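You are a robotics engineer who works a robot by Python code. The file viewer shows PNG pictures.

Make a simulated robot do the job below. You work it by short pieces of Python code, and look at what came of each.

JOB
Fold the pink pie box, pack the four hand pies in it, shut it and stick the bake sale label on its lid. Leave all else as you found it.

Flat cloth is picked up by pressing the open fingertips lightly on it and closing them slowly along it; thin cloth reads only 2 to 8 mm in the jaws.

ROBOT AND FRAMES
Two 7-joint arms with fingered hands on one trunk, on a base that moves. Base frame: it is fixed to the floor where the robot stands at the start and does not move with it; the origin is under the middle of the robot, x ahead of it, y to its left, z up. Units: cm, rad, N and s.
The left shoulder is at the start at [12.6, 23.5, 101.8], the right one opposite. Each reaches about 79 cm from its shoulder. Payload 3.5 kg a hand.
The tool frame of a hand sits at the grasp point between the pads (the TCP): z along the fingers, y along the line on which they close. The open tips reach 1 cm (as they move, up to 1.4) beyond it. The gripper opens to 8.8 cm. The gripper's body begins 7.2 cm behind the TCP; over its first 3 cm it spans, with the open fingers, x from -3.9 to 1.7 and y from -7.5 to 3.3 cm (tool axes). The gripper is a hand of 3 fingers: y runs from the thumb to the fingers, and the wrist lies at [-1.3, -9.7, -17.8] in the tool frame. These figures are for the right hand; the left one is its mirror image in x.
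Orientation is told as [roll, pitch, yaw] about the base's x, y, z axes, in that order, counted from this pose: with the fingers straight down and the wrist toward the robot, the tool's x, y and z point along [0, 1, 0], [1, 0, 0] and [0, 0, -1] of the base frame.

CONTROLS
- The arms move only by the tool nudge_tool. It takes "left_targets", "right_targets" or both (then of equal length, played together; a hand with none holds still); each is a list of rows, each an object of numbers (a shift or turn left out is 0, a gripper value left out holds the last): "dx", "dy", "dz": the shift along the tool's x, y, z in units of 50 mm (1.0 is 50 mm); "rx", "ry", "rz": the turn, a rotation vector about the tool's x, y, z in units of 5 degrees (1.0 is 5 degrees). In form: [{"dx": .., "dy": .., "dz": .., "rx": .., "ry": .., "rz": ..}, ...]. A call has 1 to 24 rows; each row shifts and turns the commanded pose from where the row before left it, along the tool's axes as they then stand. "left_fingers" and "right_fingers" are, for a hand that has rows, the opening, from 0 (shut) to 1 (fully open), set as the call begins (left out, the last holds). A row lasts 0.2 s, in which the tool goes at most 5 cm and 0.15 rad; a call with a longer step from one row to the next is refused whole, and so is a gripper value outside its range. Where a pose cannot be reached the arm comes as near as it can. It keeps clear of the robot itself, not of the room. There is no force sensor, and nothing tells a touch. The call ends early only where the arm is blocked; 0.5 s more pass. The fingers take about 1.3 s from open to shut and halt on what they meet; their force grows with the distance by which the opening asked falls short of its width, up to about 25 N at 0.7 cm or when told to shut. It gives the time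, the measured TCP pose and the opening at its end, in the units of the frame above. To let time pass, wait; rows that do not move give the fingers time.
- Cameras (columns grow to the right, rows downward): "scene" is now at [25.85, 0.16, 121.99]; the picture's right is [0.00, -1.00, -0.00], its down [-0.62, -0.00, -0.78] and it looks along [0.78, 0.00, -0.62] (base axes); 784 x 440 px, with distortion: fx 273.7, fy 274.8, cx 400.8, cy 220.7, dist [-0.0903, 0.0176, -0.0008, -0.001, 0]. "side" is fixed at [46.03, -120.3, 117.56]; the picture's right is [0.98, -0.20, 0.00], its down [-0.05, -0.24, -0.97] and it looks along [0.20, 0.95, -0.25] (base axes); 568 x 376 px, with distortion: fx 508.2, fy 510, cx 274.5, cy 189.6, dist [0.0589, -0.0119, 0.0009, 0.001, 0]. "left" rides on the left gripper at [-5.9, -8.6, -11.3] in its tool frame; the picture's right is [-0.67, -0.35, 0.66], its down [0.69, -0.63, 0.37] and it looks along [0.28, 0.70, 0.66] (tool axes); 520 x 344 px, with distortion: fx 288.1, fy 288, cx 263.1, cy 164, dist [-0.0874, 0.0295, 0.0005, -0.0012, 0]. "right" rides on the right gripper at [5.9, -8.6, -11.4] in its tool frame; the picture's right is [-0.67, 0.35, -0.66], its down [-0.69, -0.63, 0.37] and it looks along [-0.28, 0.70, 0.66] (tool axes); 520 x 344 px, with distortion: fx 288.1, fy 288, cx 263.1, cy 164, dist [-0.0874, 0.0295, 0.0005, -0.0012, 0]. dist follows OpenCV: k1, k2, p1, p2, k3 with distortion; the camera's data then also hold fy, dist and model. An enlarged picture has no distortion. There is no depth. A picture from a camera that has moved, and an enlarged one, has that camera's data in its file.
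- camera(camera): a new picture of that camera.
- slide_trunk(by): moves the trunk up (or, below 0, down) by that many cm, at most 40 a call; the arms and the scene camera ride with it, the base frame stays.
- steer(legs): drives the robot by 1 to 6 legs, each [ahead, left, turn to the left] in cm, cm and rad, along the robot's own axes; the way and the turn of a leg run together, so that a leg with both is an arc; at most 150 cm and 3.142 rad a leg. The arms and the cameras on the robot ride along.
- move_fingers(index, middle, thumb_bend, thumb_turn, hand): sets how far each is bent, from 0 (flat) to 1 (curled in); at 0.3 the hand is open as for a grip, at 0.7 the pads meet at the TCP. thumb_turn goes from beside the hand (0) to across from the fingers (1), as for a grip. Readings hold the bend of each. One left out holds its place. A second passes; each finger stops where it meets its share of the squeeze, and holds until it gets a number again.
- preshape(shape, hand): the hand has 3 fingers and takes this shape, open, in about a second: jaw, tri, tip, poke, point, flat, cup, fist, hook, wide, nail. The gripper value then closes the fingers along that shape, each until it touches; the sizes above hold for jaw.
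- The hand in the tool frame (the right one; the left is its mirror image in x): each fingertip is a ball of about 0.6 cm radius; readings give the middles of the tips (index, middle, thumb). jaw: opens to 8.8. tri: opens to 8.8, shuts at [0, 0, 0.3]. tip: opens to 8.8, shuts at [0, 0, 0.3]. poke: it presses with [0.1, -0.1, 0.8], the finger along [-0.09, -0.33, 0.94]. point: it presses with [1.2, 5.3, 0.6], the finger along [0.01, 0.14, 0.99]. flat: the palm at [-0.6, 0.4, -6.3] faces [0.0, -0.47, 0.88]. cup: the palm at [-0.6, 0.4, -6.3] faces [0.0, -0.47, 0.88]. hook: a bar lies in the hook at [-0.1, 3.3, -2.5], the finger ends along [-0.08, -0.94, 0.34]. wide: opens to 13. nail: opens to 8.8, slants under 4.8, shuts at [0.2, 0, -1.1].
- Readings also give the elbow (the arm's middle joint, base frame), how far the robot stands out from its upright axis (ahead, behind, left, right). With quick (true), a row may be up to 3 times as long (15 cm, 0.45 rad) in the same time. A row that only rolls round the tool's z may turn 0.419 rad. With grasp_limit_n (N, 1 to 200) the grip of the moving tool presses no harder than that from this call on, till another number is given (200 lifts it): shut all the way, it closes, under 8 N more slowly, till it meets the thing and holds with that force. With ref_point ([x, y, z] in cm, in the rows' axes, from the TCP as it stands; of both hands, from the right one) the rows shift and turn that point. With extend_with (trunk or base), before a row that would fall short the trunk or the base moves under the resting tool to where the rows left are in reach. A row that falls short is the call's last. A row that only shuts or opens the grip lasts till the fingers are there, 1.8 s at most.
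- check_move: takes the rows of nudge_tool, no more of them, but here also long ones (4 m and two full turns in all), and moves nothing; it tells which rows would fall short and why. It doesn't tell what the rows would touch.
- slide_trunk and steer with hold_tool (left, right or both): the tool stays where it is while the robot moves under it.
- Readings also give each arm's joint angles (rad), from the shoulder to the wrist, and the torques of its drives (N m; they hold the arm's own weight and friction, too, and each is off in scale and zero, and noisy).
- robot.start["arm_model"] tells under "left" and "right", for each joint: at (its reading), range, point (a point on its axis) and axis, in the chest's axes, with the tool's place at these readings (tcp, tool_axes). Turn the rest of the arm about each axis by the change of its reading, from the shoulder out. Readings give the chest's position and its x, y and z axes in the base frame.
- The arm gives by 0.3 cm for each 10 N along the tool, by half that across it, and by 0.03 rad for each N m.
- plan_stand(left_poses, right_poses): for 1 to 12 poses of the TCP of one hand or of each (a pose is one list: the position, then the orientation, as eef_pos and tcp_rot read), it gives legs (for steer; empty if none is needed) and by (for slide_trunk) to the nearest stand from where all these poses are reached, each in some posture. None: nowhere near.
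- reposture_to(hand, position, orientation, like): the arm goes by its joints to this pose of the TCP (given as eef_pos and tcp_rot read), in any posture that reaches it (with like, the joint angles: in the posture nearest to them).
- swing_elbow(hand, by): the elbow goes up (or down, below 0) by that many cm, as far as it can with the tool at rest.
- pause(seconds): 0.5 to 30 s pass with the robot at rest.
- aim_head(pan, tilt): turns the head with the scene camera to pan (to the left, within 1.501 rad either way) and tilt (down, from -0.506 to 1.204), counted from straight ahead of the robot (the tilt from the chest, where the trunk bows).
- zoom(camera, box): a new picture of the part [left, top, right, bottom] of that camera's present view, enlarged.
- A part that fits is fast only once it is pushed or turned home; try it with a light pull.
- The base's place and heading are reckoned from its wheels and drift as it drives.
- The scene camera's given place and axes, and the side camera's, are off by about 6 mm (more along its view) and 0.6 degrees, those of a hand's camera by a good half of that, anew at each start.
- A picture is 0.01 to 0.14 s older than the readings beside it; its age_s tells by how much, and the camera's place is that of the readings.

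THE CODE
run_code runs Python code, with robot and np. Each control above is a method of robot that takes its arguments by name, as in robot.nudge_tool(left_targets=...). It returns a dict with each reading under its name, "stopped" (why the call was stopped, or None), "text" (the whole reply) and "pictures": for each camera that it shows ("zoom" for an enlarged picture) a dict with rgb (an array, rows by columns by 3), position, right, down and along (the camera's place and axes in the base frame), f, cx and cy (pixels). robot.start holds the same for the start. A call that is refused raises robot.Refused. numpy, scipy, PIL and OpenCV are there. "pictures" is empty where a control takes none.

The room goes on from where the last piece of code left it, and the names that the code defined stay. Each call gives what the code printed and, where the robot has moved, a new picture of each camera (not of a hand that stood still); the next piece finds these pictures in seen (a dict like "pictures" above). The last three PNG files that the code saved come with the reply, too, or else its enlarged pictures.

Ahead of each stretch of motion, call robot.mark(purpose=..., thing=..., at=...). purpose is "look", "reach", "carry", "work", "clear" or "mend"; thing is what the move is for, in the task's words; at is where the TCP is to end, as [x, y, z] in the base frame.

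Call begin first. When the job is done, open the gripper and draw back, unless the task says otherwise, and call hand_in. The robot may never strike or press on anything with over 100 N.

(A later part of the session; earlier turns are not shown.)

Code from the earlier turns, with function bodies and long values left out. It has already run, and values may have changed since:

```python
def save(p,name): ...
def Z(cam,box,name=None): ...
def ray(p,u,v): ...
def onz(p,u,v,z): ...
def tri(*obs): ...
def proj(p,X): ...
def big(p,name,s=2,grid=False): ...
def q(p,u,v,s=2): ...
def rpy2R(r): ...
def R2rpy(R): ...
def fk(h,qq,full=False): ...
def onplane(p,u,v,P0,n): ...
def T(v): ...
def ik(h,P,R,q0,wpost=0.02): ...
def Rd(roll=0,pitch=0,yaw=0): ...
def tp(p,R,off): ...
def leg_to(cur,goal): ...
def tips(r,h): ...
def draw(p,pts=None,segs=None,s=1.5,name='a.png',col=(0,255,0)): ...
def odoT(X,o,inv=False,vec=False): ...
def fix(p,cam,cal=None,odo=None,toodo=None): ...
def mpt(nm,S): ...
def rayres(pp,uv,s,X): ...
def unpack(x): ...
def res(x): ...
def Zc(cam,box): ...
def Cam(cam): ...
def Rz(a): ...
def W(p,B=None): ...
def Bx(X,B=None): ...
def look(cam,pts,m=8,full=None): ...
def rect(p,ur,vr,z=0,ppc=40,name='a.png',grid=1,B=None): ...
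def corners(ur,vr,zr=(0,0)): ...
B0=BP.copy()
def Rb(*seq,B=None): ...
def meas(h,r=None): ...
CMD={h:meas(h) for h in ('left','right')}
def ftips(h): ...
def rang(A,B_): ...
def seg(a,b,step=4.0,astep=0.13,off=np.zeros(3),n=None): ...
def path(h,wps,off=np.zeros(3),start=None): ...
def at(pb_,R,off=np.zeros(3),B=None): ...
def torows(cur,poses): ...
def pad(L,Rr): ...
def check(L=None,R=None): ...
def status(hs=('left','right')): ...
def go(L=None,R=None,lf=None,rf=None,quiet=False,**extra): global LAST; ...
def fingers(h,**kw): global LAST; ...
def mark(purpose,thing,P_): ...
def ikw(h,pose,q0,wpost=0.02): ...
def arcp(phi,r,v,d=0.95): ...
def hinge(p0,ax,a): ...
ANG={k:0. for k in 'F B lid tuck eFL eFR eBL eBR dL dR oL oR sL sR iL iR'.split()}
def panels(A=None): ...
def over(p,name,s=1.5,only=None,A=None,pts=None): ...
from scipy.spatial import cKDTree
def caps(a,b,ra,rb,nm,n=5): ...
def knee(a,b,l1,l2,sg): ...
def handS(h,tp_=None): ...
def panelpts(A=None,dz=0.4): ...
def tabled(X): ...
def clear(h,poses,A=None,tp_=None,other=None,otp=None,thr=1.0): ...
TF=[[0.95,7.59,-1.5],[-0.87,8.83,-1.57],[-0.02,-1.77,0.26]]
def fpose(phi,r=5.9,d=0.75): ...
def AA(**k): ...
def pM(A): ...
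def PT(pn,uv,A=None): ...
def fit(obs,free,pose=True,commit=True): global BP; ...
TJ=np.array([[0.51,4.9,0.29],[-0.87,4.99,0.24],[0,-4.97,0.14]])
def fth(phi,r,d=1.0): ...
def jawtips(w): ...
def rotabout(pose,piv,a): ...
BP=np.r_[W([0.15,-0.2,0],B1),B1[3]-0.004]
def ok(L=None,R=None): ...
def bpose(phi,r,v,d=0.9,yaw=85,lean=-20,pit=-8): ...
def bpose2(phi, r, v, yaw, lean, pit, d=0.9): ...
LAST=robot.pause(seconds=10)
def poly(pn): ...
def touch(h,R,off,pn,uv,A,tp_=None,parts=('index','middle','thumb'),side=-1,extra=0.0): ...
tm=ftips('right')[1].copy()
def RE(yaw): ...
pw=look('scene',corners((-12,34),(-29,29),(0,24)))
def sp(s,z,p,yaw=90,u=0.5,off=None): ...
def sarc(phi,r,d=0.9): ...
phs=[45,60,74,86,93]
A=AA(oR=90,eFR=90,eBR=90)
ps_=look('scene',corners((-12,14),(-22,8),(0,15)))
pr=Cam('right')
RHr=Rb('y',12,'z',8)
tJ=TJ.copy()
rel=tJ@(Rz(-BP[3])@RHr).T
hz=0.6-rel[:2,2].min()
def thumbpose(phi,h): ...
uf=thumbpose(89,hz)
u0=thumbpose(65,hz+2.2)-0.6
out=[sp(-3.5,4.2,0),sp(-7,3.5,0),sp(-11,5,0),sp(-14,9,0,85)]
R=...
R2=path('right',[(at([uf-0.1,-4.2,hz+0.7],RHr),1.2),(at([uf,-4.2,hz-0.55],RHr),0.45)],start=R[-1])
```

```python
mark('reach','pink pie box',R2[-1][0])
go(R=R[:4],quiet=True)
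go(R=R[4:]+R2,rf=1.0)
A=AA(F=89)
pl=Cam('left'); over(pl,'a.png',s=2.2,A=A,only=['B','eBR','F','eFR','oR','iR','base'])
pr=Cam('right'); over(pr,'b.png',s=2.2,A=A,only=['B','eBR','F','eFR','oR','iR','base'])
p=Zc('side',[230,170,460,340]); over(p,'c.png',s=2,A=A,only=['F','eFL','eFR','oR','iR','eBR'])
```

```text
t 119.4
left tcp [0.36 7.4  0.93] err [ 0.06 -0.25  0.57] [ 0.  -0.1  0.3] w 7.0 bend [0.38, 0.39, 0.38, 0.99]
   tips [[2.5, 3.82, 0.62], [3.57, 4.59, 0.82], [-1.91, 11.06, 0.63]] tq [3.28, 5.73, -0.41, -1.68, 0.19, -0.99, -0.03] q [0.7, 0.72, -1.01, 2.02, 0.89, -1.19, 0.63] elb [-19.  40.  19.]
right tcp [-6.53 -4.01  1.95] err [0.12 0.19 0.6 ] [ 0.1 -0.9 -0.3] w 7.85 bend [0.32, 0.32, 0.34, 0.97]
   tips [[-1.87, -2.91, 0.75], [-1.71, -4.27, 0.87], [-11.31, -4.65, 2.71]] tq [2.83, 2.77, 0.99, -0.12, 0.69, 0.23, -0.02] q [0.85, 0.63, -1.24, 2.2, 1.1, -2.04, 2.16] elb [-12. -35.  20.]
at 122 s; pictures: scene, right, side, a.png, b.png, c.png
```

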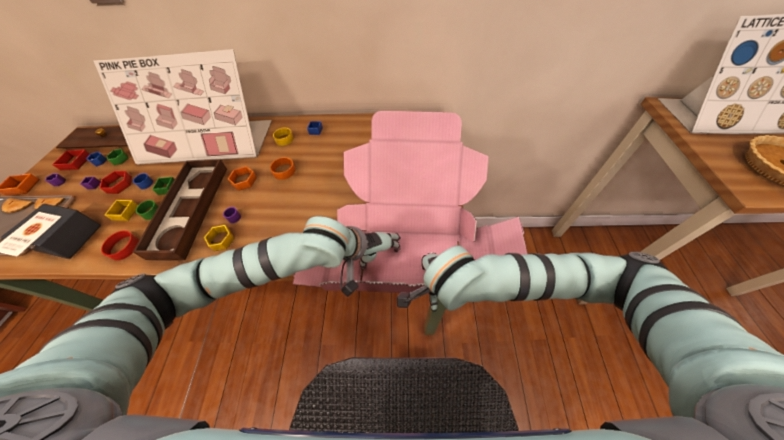

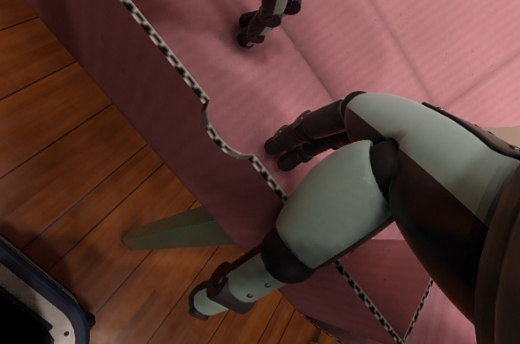

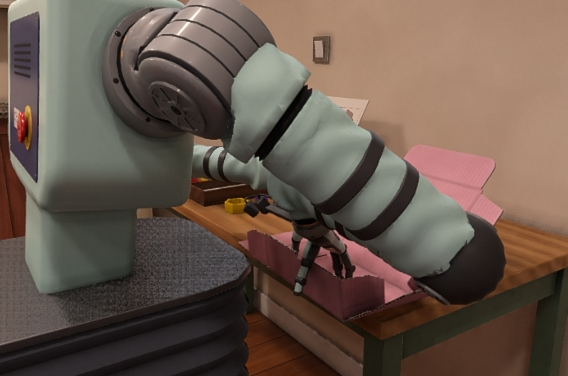

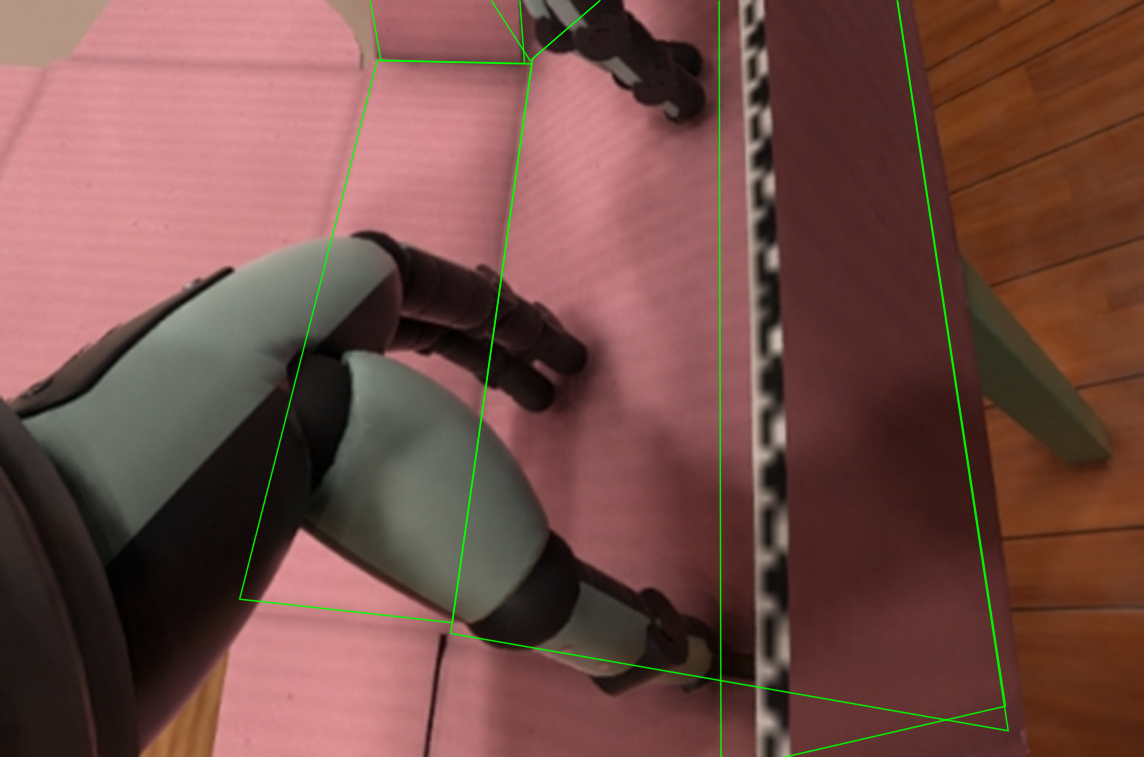

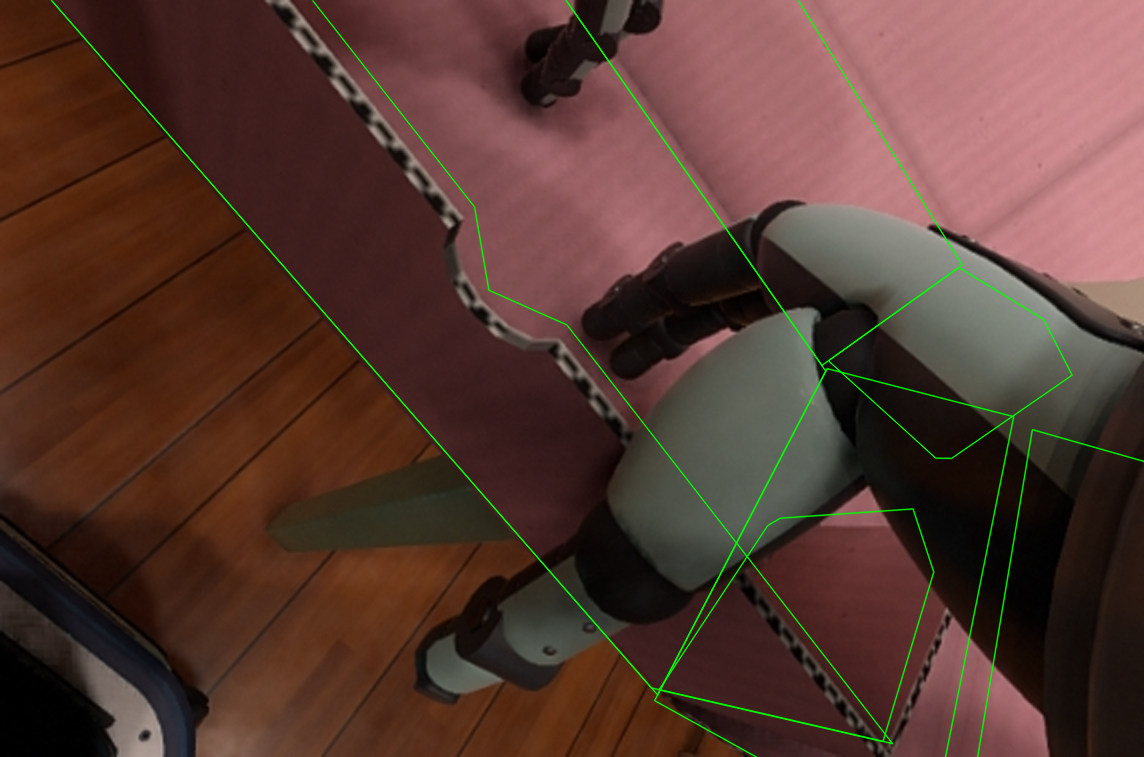

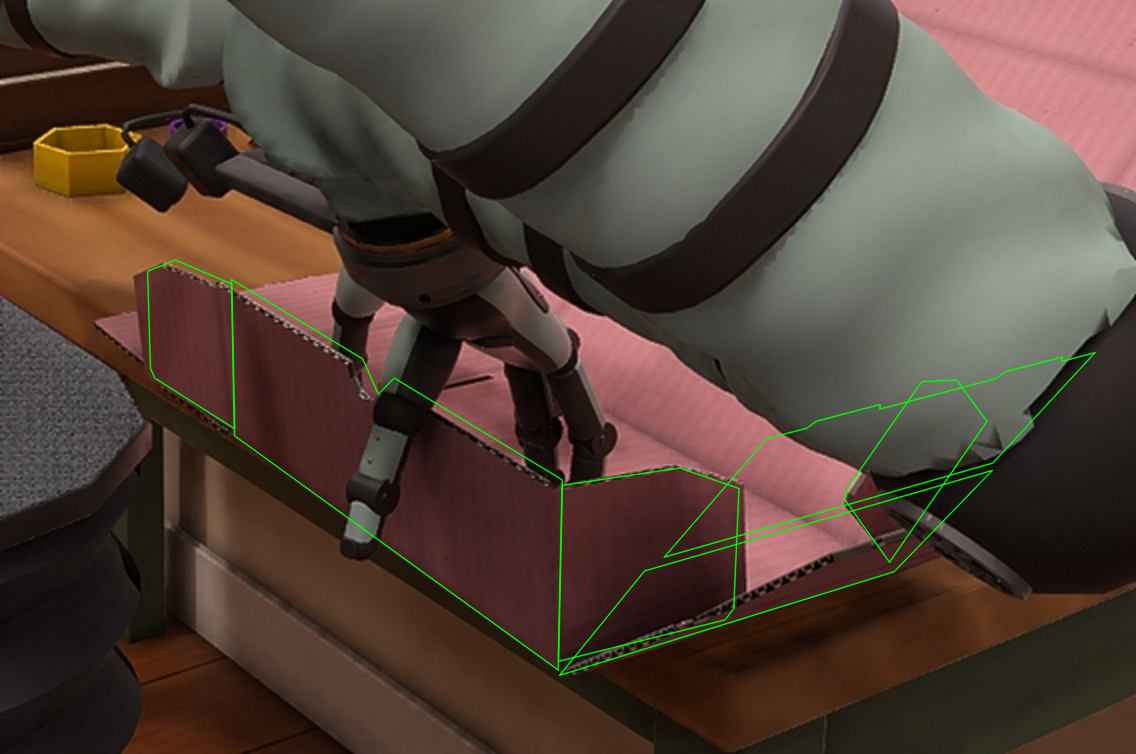

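```python
ANG.update(F=87,oR=28)
ps_=look('scene',corners((-10,12),(-28,-5),(0,10))); over(ps_,'a.png')
p2=Zc('side',[335,265,435,330]); over(p2,'b.png',s=2,only=['F','eFR','oR','iR','eBR'])
```

```text
at 126 s; pictures: a.png, b.png
```

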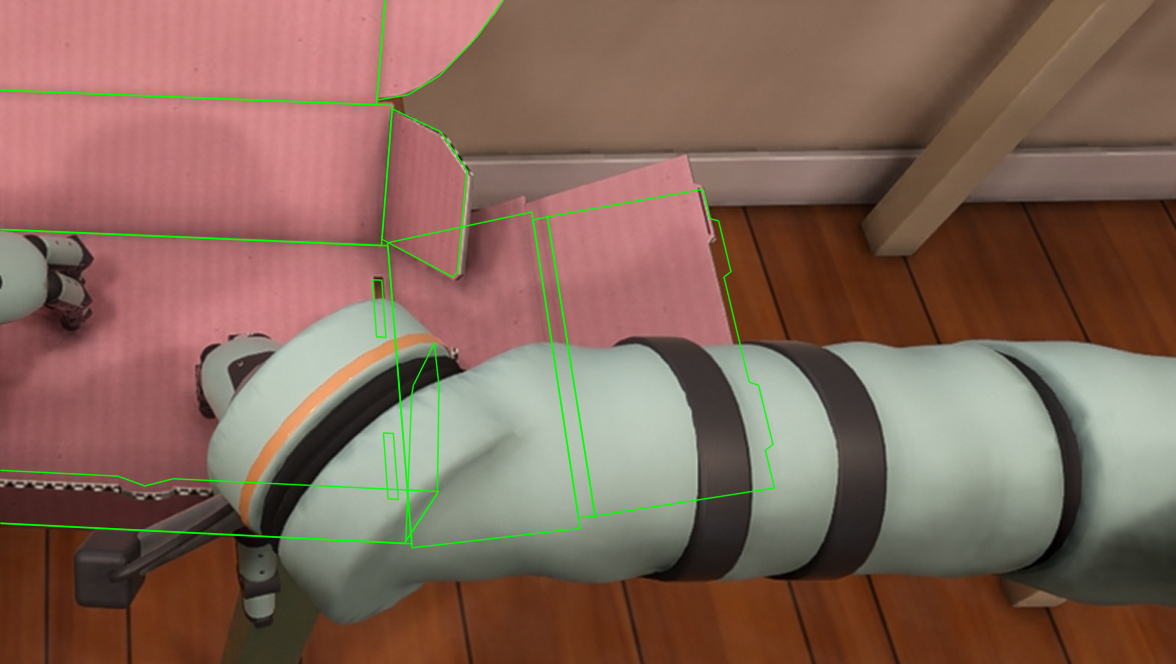

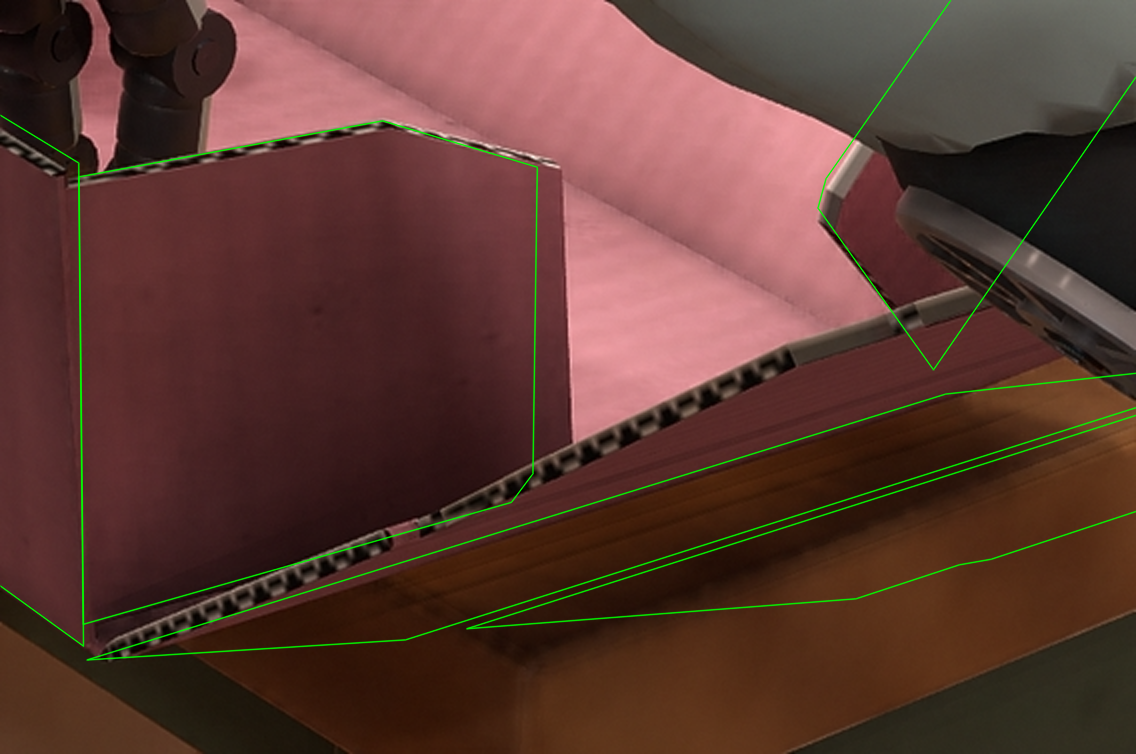

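```python
ANG.update(oR=39,eFR=81)
fit([(p2,2,[('oR',(-7.8,-18.95,-.15),(390,540)),('iR',(-7.08,-26.5,-.15),(790,354)),('eFR',(-12.97,-18.7,-.3),(560,167)),('eFR',(-14.25,-16.2,-.15),(388,123)),('F',(-14.75,-11.5,-.3),(64,177)),('eBR',(7.95,-18.35,-.15),(820,218)),('eBR',(8.3,-18.7,-.15),(832,190))]),
(ps_,1.5,[('iR',(7.08,-26.5),(687,155)),('oR',(7.8,-18.95),(524,198)),('eBR',(12.97,-18.7,-.15),(470,174)),('eBR',(8.3,-18.7,-.15),(462,274)),('eFR',(-12.97,-18.7,-.15),(454,350)),('base',(5.62,-11.15),(379,279)),('B',(14.72,-11.5),(393,99))])],['F','B','eFR','eBR','oR','iR'])
for k,uv in (('eFR',(-7.95,-18.35,-.3)),('eFR',(-8.3,-18.7,-.3)),('eBR',(7.95,-18.35,-.3))):
    X=PT(k,uv); print(k,X,np.degrees(np.arctan2(X[2],-11.82-X[1])))
```

```text
pose in T [-12.89 -14.53   0.  ] rot -3.5 {'F': 84.0, 'B': 47.5, 'eFR': 80.6, 'eBR': 72.9, 'oR': 39.1, 'iR': 1.1} res [0.06 0.02 0.08 0.06 0.19 0.07 0.02 0.05 0.09 0.06 0.08 0.15 0.04 0.27]
eFR [ -0.981 -12.913   1.024] 43.13466440614576
eFR [ -0.674 -12.97    1.408] 50.75489153459656
eBR [  3.084 -13.802   4.609] 66.73046623282113
at 126 s; pictures: none, as the robot has not moved
```

```python
def force(h,qq,dtau,off,w=(.5,.5,.4,.3,.1,.1,.07)):
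    cR=np.array(LAST['chest axes']).T
    P_,R_,pts,axs=fk(h,qq,True); X=P_+R_@np.array(off)
    J=np.cross(axs,(X-pts)/100); w=np.array(w)
    F,res_,_,_=np.linalg.lstsq(J/w[:,None],-np.array(dtau)/w,rcond=None)
    return Rz(-B0[3])@cR@F, (J@F+np.array(dtau)).round(2)
# sign: reading drops when the room pushes the hand up
print(force('left',[0.92,0.74,-0.86,1.26,2.01,-1.26,-0.75],np.array([7.3,4.7,0.4,-0.2,-1.1,-0.9,0.05])-[12.88,5.66,5.41,1.83,0.31,0.18,0.1],[0,0,0.8]))
print('drag2',force('right',[1.21,0.74,-1.37,1.74,1.48,-1.2,0.73],np.array([4.9,4.94,1.18,-1.24,0.29,-1.58,0.09])-[9.3,3.5,5.3,1.9,0.0,0.25,0.03],[-.9,8.8,-1.1]))
print('drag1',force('left',[0.52,0.65,-0.88,2.02,0.79,-0.98,-0.31],np.array([1.05,3.37,-2.71,0.46,1.28,-0.88,0.06])-[7.8,4.6,4.4,3.2,-0.05,0.25,0.1],[-.5,3.6,0.9]))
print('front138',force('right',[1.26,0.32,-1.34,1.48,0.98,-1.57,1.91],np.array([8.48,2.81,4.26,0.89,-0.61,-0.26,0.05])-[9.8,1.5,5.4,1.9,-0.24,-0.2,0.03],[0,-5,0.5]))
```

```text
(array([ 0.312, -0.687, 13.901]), array([ 1.1 , -0.57, -0.43,  0.41, -0.16, -0.09,  0.05]))
drag2 (array([0.417, 4.931, 9.336]), array([ 0.49, -1.02,  0.73, -0.82,  0.19, -0.12, -0.07]))
drag1 (array([ 4.472,  5.096, 15.15 ]), array([-0.51, -0.61, -0.25,  0.32, -0.13, -0.05, -0.07]))
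front138 (array([-3.175, -0.583,  5.142]), array([-0.15,  0.49, -0.17,  0.31, -0.05,  0.04, -0.  ]))
at 126 s; pictures: none, as the robot has not moved
```

```python
ANG.update(F=86)
L=path('left',[(at([0,8.5,4],Rb('z',-58,'y',-6)),2),(at([-3,17,9],Rb('z',-66)),4),(at([-9,28,7],Rb('z',-76)),4.5)])
clear('left',L,thr=1.0)
if ok(L=L):
    mark('reach','pink pie box ear',L[-1][0])
    go(L=L,quiet=True)
    LAST=robot.preshape(shape='flat',hand='left'); status(); print(ftips('left'))
    ps_=look('scene',corners((-16,16),(0,40),(0,12))); over(ps_,'a.png',pts=tips(LAST,'left'))
```

```text
check n=8: every row is in reach
left tcp [-9.09 27.59  6.78] err [-0.09 -0.41 -0.22] [-0.2 -0.1  0.3] w 8.07 bend [0.02, 0.04, 0.33, 0.08]
   tips [[-8.09, 19.71, 8.67], [-6.12, 19.61, 8.03], [-11.79, 22.22, 10.76]] tq [5.54, 9.01, 4.89, 0.91, 0.24, 0.28, 0.08] q [0.48, 1.56, -0.84, 2.22, 1.96, -0.76, -0.64] elb [-30.  54.  37.]
right tcp [-6.36 -3.86  1.92] err [0.34 0.17 0.57] [ 0.  -1.8 -0.4] w 7.67 bend [0.32, 0.29, 0.38, 1.0]
   tips [[-1.68, -2.79, 0.79], [-1.31, -4.18, 0.71], [-11.21, -4.31, 2.75]] tq [2.73, 2.7, 0.77, -0.83, 0.95, 0.69, -0.08] q [0.85, 0.62, -1.24, 2.2, 1.09, -2.05, 2.18] elb [-12. -35.  19.]
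[[-0.98  7.89 -1.86]
 [ 0.91  8.47 -1.22]
 [-3.94  4.55 -3.96]]
at 133 s; pictures: scene, right, left, side, a.png
```

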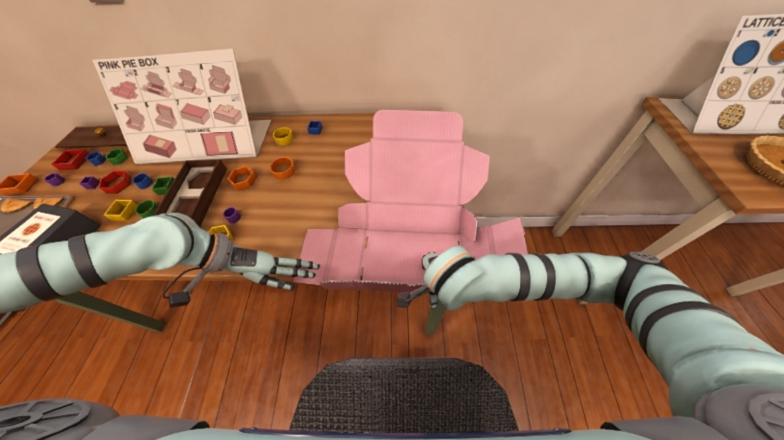

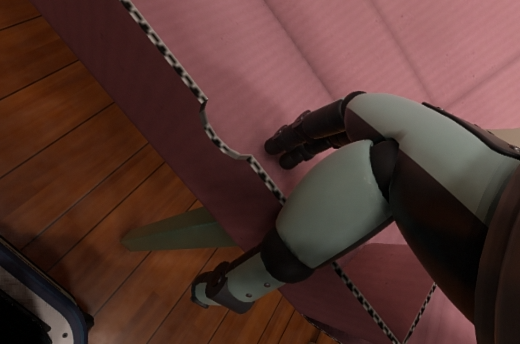

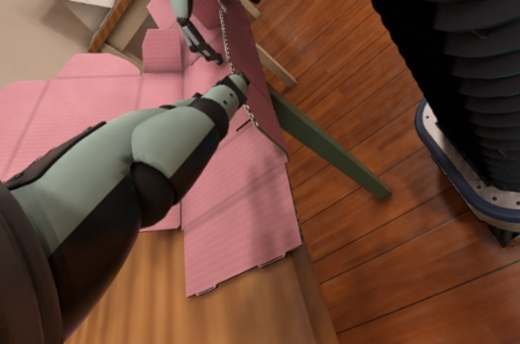

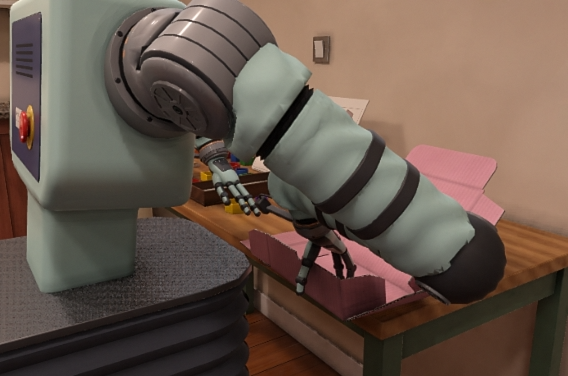

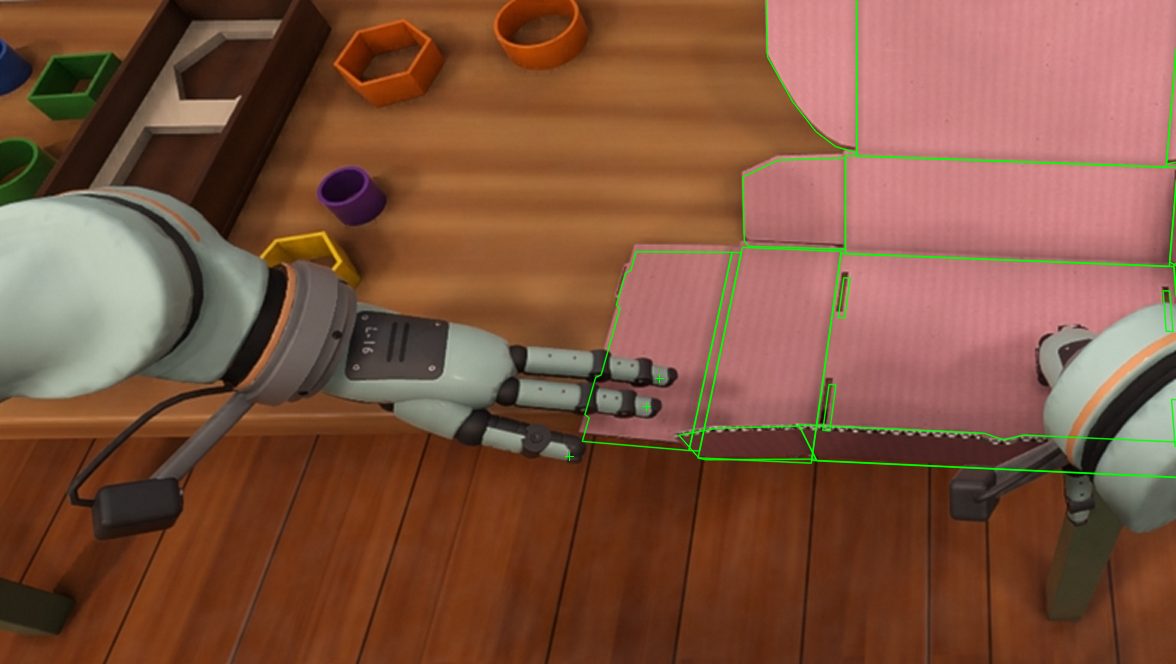

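```python
fingers('left',index=0,middle=0,thumb_bend=1,thumb_turn=1)
CMD['left']=meas('left')
fit([(ps_,1.5,[('iL',(7.08,26.5),(634,244)),('iL',(-7.08,26.5),(581,432)),('base',(5.62,11.15),(845,273)),('base',(2.47,11.15),(840,312)),('base',(-2.47,11.15),(830,380)),('base',(5.62,-11.15),(1166,288)),('eBL',(12.97,18.7),(742,172)),('B',(14.72,11.5),(846,152)),('eFL',(-12.97,18.7,-.15),(676,433))])],['B','F'])
```

```text
left [0.0, 0.0, 0.97, 0.07] [[-0.99, 8.09, -2.12], [0.92, 8.95, -1.59], [-3.24, 3.46, -3.98]] None
pose in T [-12.63 -14.4    0.  ] rot -4.1 {'B': 49.3, 'F': 84.1} res [0.18 0.05 0.06 0.02 0.08 0.12 0.02 0.09 0.04]
at 137 s; pictures: scene, left, side
```

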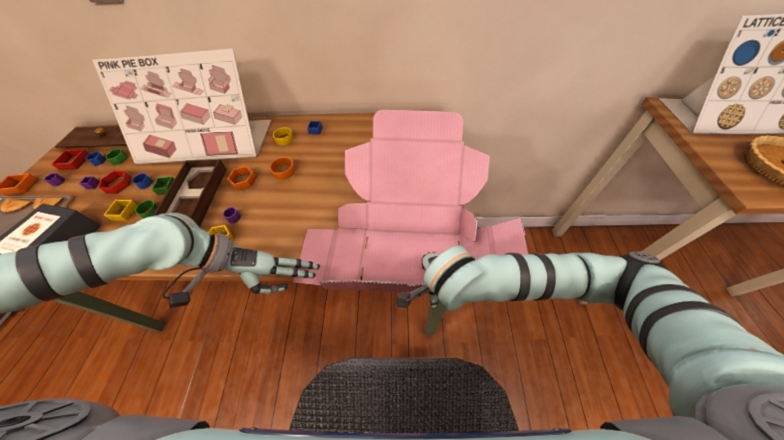

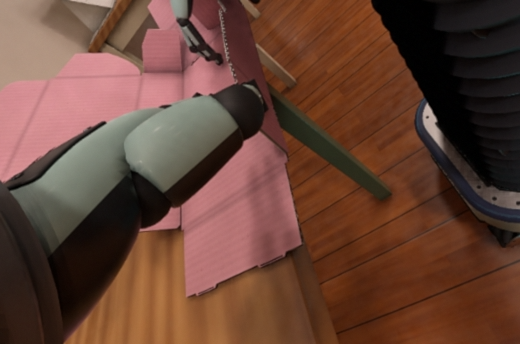

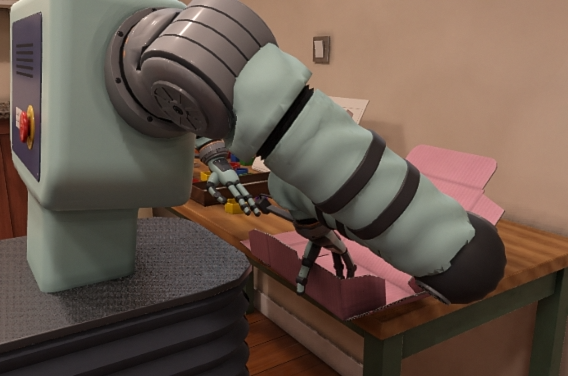

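```python
r=robot.camera(camera='scene'); print(r['text'][:600]); print(list(r.keys()))
p=Zc('scene',[210,235,330,305]); draw(p,tips(LAST,'left'))
p=Zc('side',[195,140,290,225]); draw(p,tips(LAST,'left'),name='b.png',s=2)
```

```text
taken
['stopped', 'text', 'taken', 'pictures']
at 140 s; pictures: a.png, b.png
```

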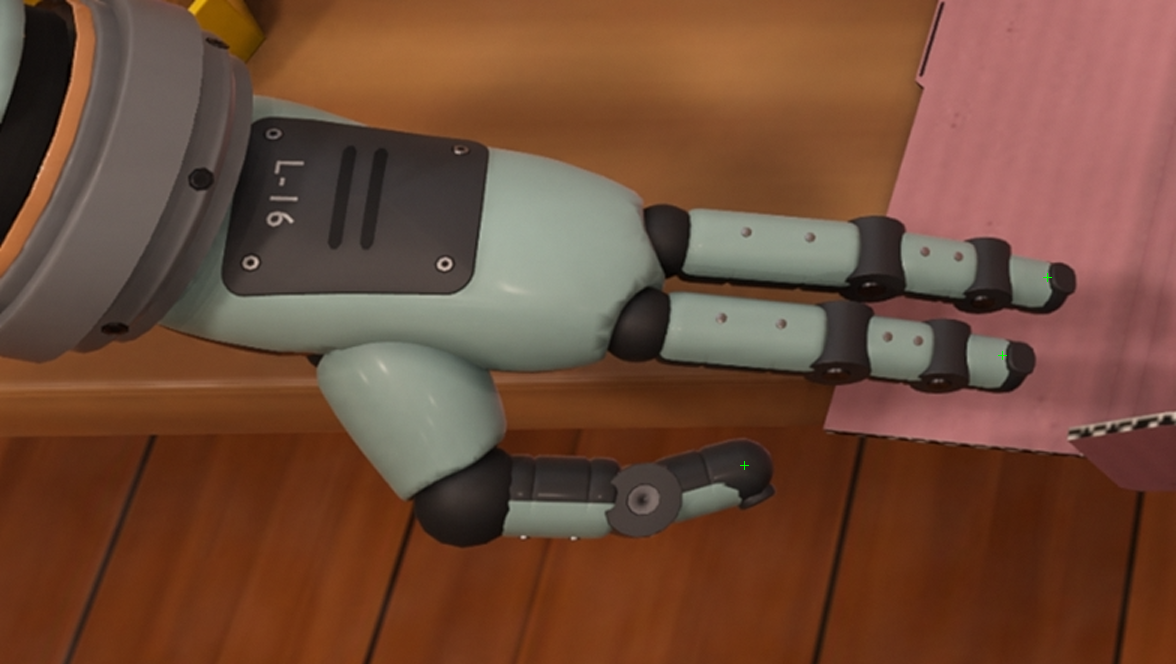

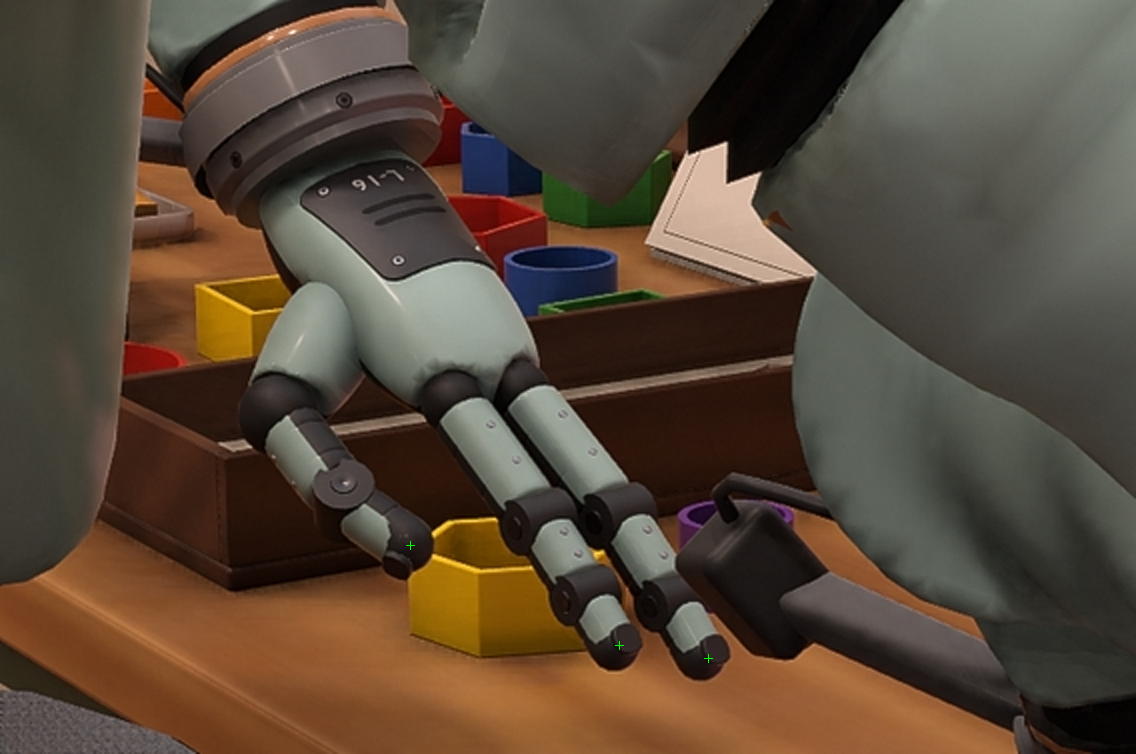

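```python
_handS=handS
def handS(h,tp_=None):
    S,rad,nm=_handS(h,tp_); m=np.array([1 if h=='right' else -1,1,1.]); t=(ftips(h) if tp_ is None else np.array(tp_,float))*m
    if t[2,0]>2:
        keep=np.array(nm)!='thumb'; X=caps([1,-2.6,-8],[3.9,-0.7,-6.4],1.2,1.0,'thumb')+caps([3.9,-0.7,-6.4],[3.9,1.9,-4.9],.85,.8,'thumb',3)+caps([3.9,1.9,-4.9],t[2],.8,.7,'thumb',3)
        S=np.vstack([S[keep],[x[0]*m for x in X]]); rad=np.r_[rad[keep],[x[1] for x in X]]; nm=[n for n in nm if n!='thumb']+['thumb']*len(X)
    return S,rad,nm
li,lm=ftips('left')[0].copy(),ftips('left')[1].copy()
ANG.update(B=48,eBL=0,eFL=-2,F=85)
def LE(yaw,pit): return Rb('y',pit,'z',yaw)
thsB=[0,20,40,60,80,98,114,128,140,150]
EB=[];AB=[]
for t in thsB:
    A=AA(eBL=t,B=np.interp(t,[0,50,100,150],[48,51,47,41])); AB.append(A)
    EB.append(touch('left',LE(np.interp(t,[0,90,150],[-98,-88,-68]),np.interp(t,[0,90,150],[-12,0,10])),li,'eBL',(np.interp(t,[0,90,150],[11.6,10.6,10.2]),11.5+np.interp(t,[0,60,150],[5.7,6,6.3])),A))
pre=touch('left',LE(-98,-12),li,'eBL',(11.6,17.2),AB[0],extra=0.9)
L=path('left',[(at([3,22,6],LE(-88,-6),lm),4.5),(at([13,21.5,3],LE(-96,-12),lm),4.5),(pre,2.5)],off=lm)
clear('left',L,A=AB[0],thr=0.8); print('arc'); clear('left',EB,A=AB,thr=0.8)
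print(np.array([np.r_[Bx(P_+R_@li),Bx(P_+R_@lm)] for P_,R_ in [pre]+EB]).round(1))
ok(L=L+EB)
```

```text
left 8 {'middle/table': 0.56}
arc
  left 0 {'index/eBL': 0.27}
  left 1 {'index/eBL': 0.3}
  left 2 {'index/eBL': 0.32}
  left 3 {'index/eBL': 0.32, 'middle/eBL': 0.37}
  left 4 {'middle/eBL': 0.31}
  left 5 {'middle/eBL': 0.32}
  left 6 {'middle/eBL': 0.31}
  left 7 {'middle/eBL': 0.33}
  left 8 {'middle/eBL': 0.33}
  left 9 {'middle/eBL': 0.32}
[[12.3 17.2  1.2 14.  16.   0.8]
 [11.6 17.2  1.8 13.4 16.   1.4]
 [ 9.4 17.3  3.4 11.2 16.2  3.1]
 [ 7.5 16.6  4.7  9.3 15.5  4.3]
 [ 6.1 15.3  5.6  8.  14.3  5.1]
 [ 5.4 13.9  6.1  7.3 13.1  5.6]
 [ 5.  12.4  6.4  6.9 11.7  5.9]
 [ 5.  10.9  6.6  7.  10.4  6. ]
 [ 5.3  9.4  6.4  7.3  9.1  5.8]
 [ 5.7  8.2  6.1  7.7  8.1  5.5]
 [ 6.1  7.3  5.7  8.2  7.3  5. ]]
check n=19: left hand would fall short: row 6, 8 (row 6: the arm is stretched; short by 0.4 cm and 0.0 rad; another posture of the arm reaches the last pose; with extend_with the robot looks for a place from which the rows are in reach)
at 143 s; pictures: scene, side
```

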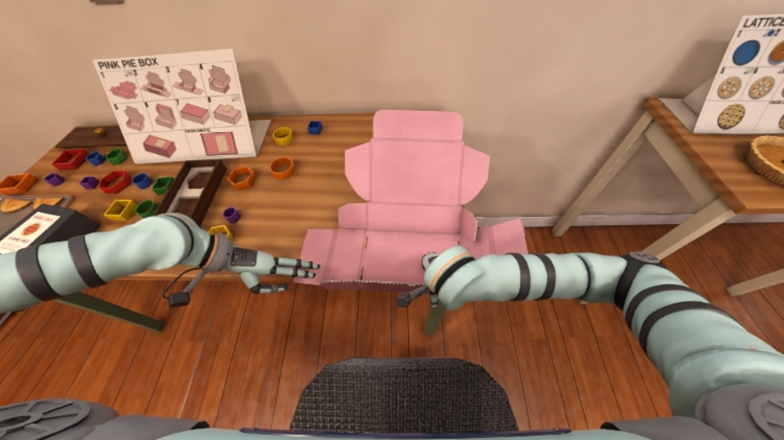

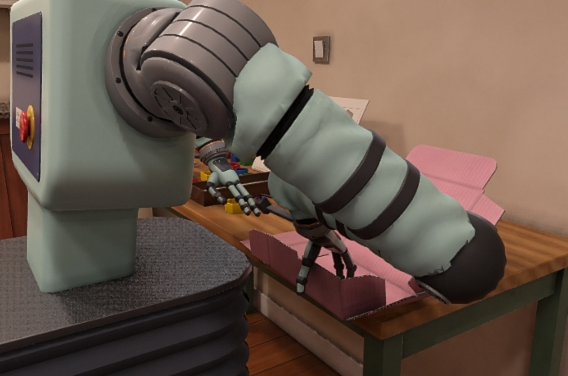

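```python
EB=[];AB=[]
for t in thsB:
    A=AA(eBL=t,B=np.interp(t,[0,50,100,150],[48,51,47,42])); AB.append(A)
    EB.append(touch('left',LE(np.interp(t,[0,60,90,150],[-86,-86,-84,-66]),np.interp(t,[0,90,150],[-12,0,10])),li,'eBL',(np.interp(t,[0,90,150],[11.8,10.2,9.3]),11.5+np.interp(t,[0,60,150],[5.8,6,6.4])),A))
pre=touch('left',LE(-86,-12),li,'eBL',(11.8,17.3),AB[0],extra=0.7)
L=path('left',[(at([3,22,6],LE(-82,-6),lm),4.5),(at([13,21.2,2.6],LE(-86,-12),lm),4.5),(pre,2.5)],off=lm)
clear('left',L,A=AB[0],thr=0.8); clear('left',EB,A=AB,thr=0.2)
print(np.array([np.r_[Bx(P_+R_@li),Bx(P_+R_@lm)] for P_,R_ in [pre]+EB]).round(1))
if ok(L=L+EB):
    mark('work','pink pie box ear',EB[-1][0])
    go(L=L+EB)
    ps_=look('scene',corners((-10,14),(-5,25),(0,9))); over(ps_,'a.png',A=AB[-1])
    pl=Cam('left'); over(pl,'c.png',s=2,A=AB[-1],only=['B','eBL','oL','iL','slotL1'])
```

```text
left 8 {'middle/table': 0.7}
[[12.4 17.3  1.3 14.4 16.5  1. ]
 [11.9 17.3  1.8 13.9 16.5  1.4]
 [ 9.5 17.5  3.4 11.5 16.7  3. ]
 [ 7.4 16.6  4.7  9.4 15.8  4.3]
 [ 6.  15.3  5.4  7.9 14.5  5. ]
 [ 5.1 13.8  5.9  7.1 13.1  5.4]
 [ 4.6 12.3  6.1  6.7 11.7  5.6]
 [ 4.5 10.8  6.1  6.6 10.4  5.5]
 [ 4.7  9.3  5.9  6.7  9.1  5.3]
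 [ 5.   8.1  5.5  7.   8.1  4.9]
 [ 5.3  7.2  5.1  7.4  7.3  4.4]]
check n=19: every row is in reach
t 149.6
left tcp [ 2.79 15.44  4.62] err [-0.03  0.24  0.23] [ 0.   0.1 -0.1] w 3.97 bend [0.0, 0.02, 0.98, 0.08]
   tips [[5.19, 7.58, 5.1], [7.21, 8.1, 4.19], [1.56, 10.49, 7.84]] tq [10.65, 5.84, 5.83, 1.23, 0.0, 0.29, 0.07] q [1.02, 0.98, -1.13, 1.88, 1.59, -1.14, 0.17] elb [-16.  45.  29.]
right tcp [-6.52 -4.04  1.8 ] err [0.39 0.21 0.45] [ 0.1 -1.8 -0.3] w 7.49 bend [0.32, 0.3, 0.38, 0.97]
   tips [[-1.86, -2.91, 0.68], [-1.6, -4.17, 0.61], [-11.02, -4.59, 2.51]] tq [1.77, 2.87, 0.32, 0.24, 1.56, 1.04, -0.13] q [0.85, 0.63, -1.24, 2.21, 1.09, -2.05, 2.17] elb [-12. -35.  19.]
at 152 s; pictures: scene, right, left, side, a.png, c.png
```

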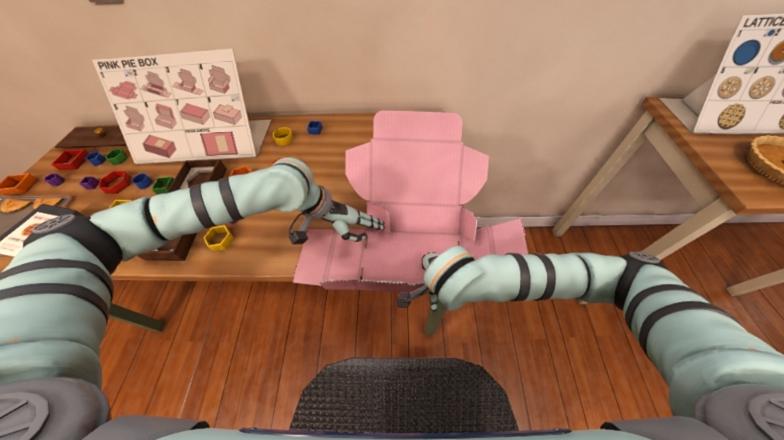

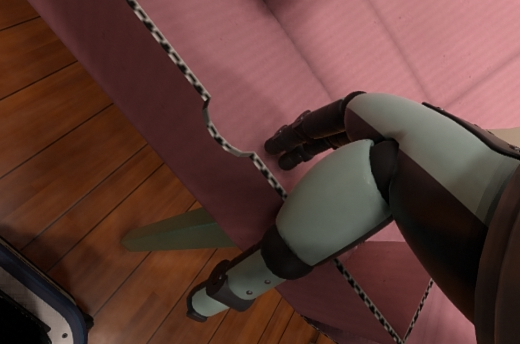

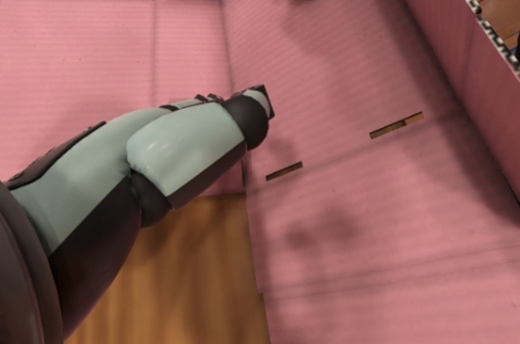

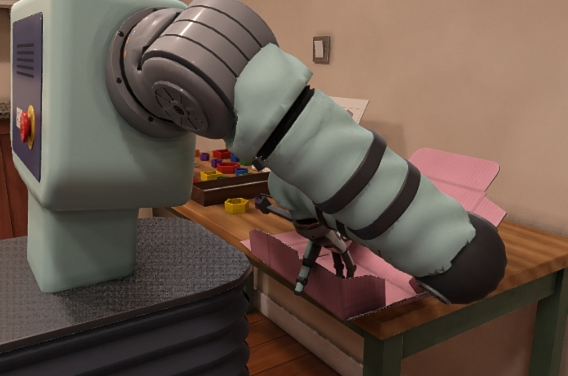

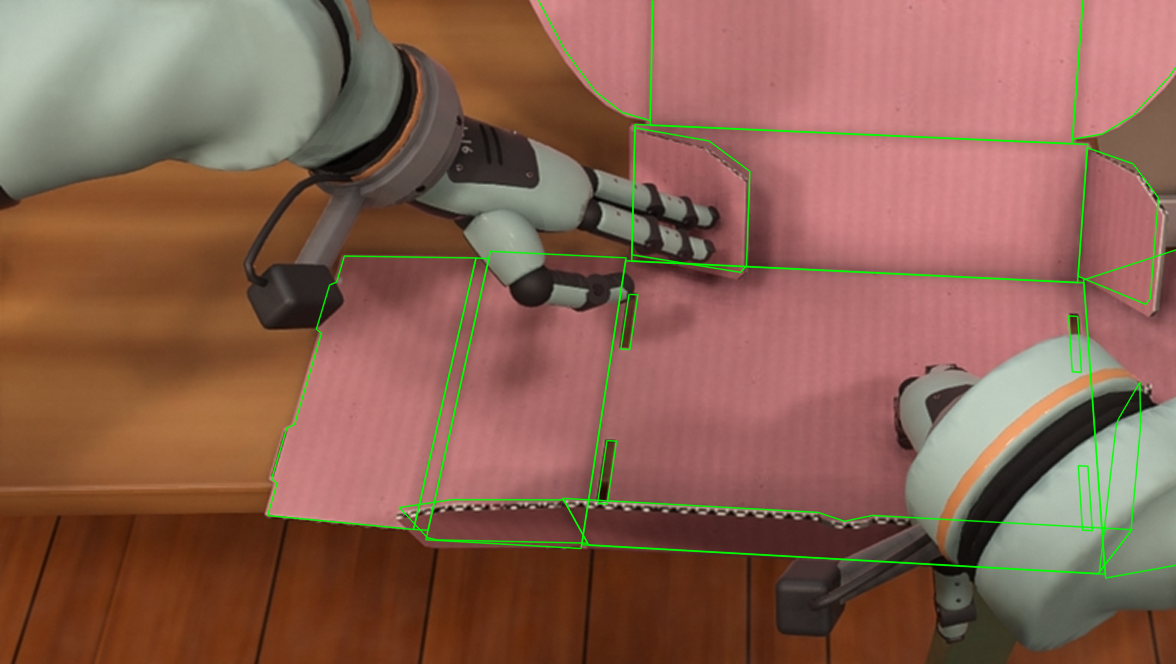

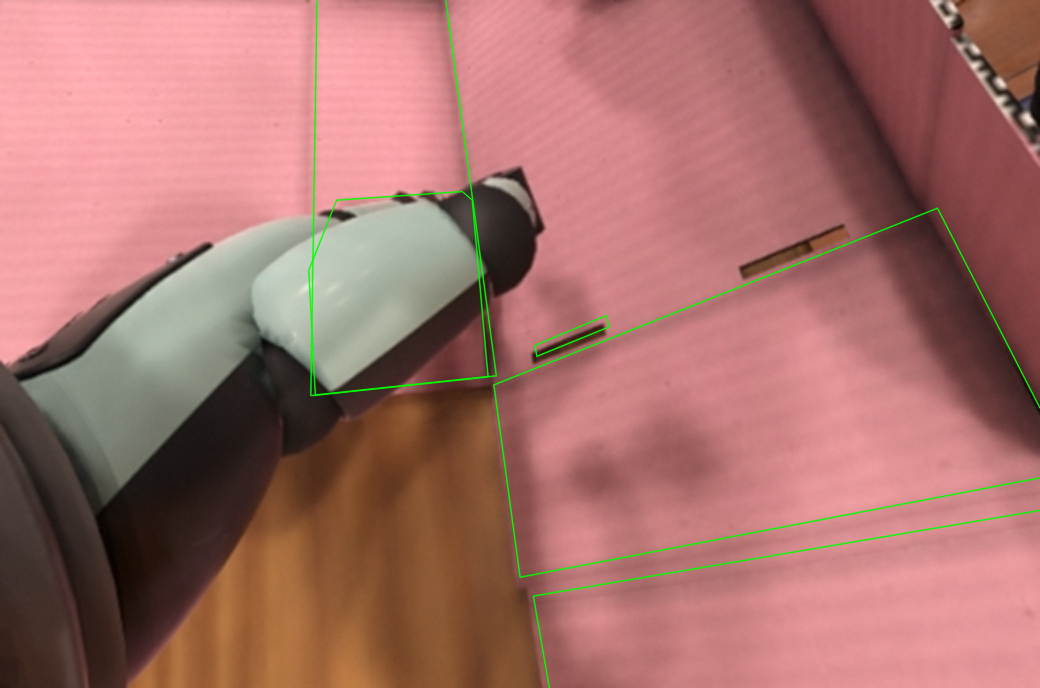

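```python
ANG.update(B=46,eBL=80)
thsF=[-3,18,38,58,78,97,114,128,141,152]
EF=[];AF=[]
for t in thsF:
    A=AA(eFL=t,F=85); AF.append(A)
    EF.append(touch('left',LE(np.interp(t,[0,90,152],[-76,-92,-116]),np.interp(t,[0,90],[0,10])),lm,'eFL',(-10.6,11.5+np.interp(t,[0,60,150],[5.7,6,6.4])),A))
pre=touch('left',LE(-76,0),lm,'eFL',(-10.6,17.2),AF[0],extra=1.0)
L=path('left',[(at([5.6,13,5.6],LE(-72,8),lm),2.8),(at([1,20,5],LE(-78,4),lm),4),(at([-6.5,21.3,4],LE(-78,0),lm),4),(at([-10,20,3.2],LE(-76,0),lm),3),(pre,2.5)],off=lm)
clear('left',L,A=AF[0],thr=0.6); print('arc'); clear('left',EF,A=AF,thr=0.8)
print(np.array([np.r_[Bx(P_+R_@li),Bx(P_+R_@lm)] for P_,R_ in [pre]+EF]).round(1))
ok(L=L+EF)
```

```text
left 0 {'middle/eBL': -0.48}
  left 1 {'middle/eBL': -0.44, 'index/eBL': 0.34}
  left 2 {'index/eBL': -0.0}
arc
  left 0 {'middle/eFL': 0.31}
  left 1 {'middle/eFL': 0.31}
  left 2 {'middle/eFL': 0.31}
  left 3 {'middle/eFL': 0.31}
  left 4 {'middle/eFL': 0.3}
  left 5 {'middle/eFL': 0.3, 'index/eFL': 0.59}
  left 6 {'index/eFL': 0.32, 'middle/eFL': 0.39}
  left 7 {'index/eFL': 0.32, 'middle/eFL': 0.68}
  left 8 {'index/eFL': 0.32}
  left 9 {'index/eFL': 0.31}
[[-12.1  17.5   3.3 -10.   17.1   2.8]
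 [-11.1  17.5   3.4  -9.   17.1   2.9]
 [ -8.8  17.7   3.6  -6.8  17.2   3.1]
 [ -6.7  17.    3.8  -4.7  16.5   3.2]
 [ -5.   15.7   4.   -3.   15.    3.4]
 [ -3.9  13.8   4.1  -2.   13.1   3.5]
 [ -3.6  11.9   4.2  -1.8  11.    3.5]
 [ -3.8  10.4   4.1  -2.1   9.3   3.5]
 [ -4.1   9.4   4.1  -2.5   8.1   3.4]
 [ -4.6   8.6   4.1  -3.2   7.2   3.4]
 [ -5.2   7.9   4.   -3.8   6.4   3.3]]
check n=22: every row is in reach
at 154 s; pictures: scene, side
```

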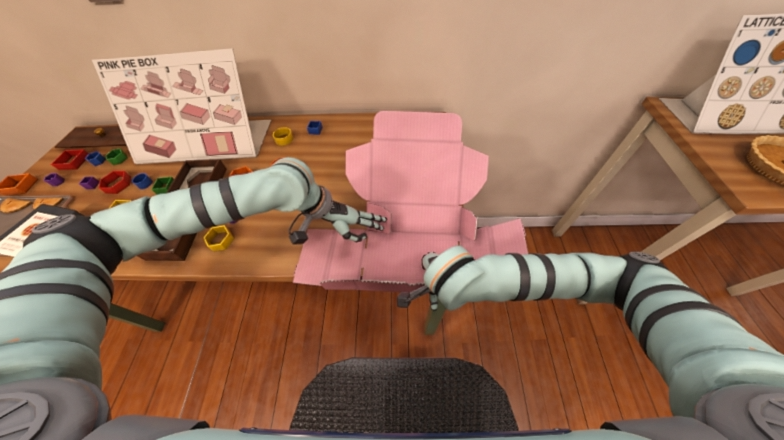

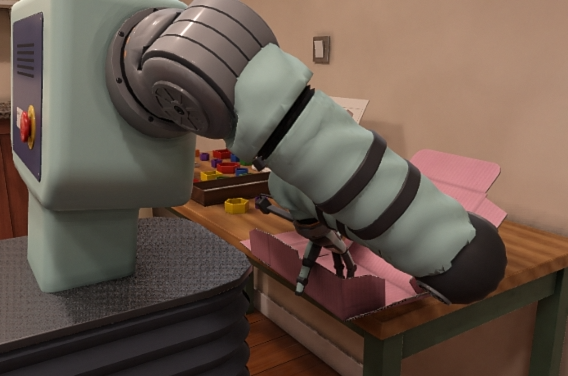

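```python
EF.append((EF[-1][0]+W([-0.35,-0.3,0])-BP[:3],EF[-1][1]))
mark('work','pink pie box ear',EF[-1][0])
go(L=L+EF)
ps_=look('scene',corners((-10,14),(-5,25),(0,9))); over(ps_,'a.png',A=AF[-1])
```

```text
t 160.4
left tcp [-1.09 14.9   3.44] err [-0.07  0.21  0.13] [0.2 0.1 0. ] w 3.96 bend [0.01, 0.0, 0.97, 0.12]
   tips [[-5.5, 7.9, 4.0], [-4.11, 6.09, 3.71], [-5.63, 12.67, 6.72]] tq [11.05, 4.41, 5.22, 2.06, 0.36, 0.27, 0.12] q [1.02, 0.89, -1.13, 1.78, 2.02, -1.43, -0.7] elb [-14.  43.  27.]
right tcp [-6.55 -4.06  1.8 ] err [0.36 0.19 0.45] [ 0.2 -1.8 -0.5] w 7.5 bend [0.32, 0.3, 0.38, 0.97]
   tips [[-1.88, -2.94, 0.68], [-1.62, -4.21, 0.62], [-11.03, -4.62, 2.51]] tq [2.3, 2.76, 0.54, -0.17, 1.43, 0.98, -0.11] q [0.85, 0.63, -1.24, 2.21, 1.09, -2.05, 2.17] elb [-12. -35.  19.]
at 162 s; pictures: scene, right, left, side, a.png
```

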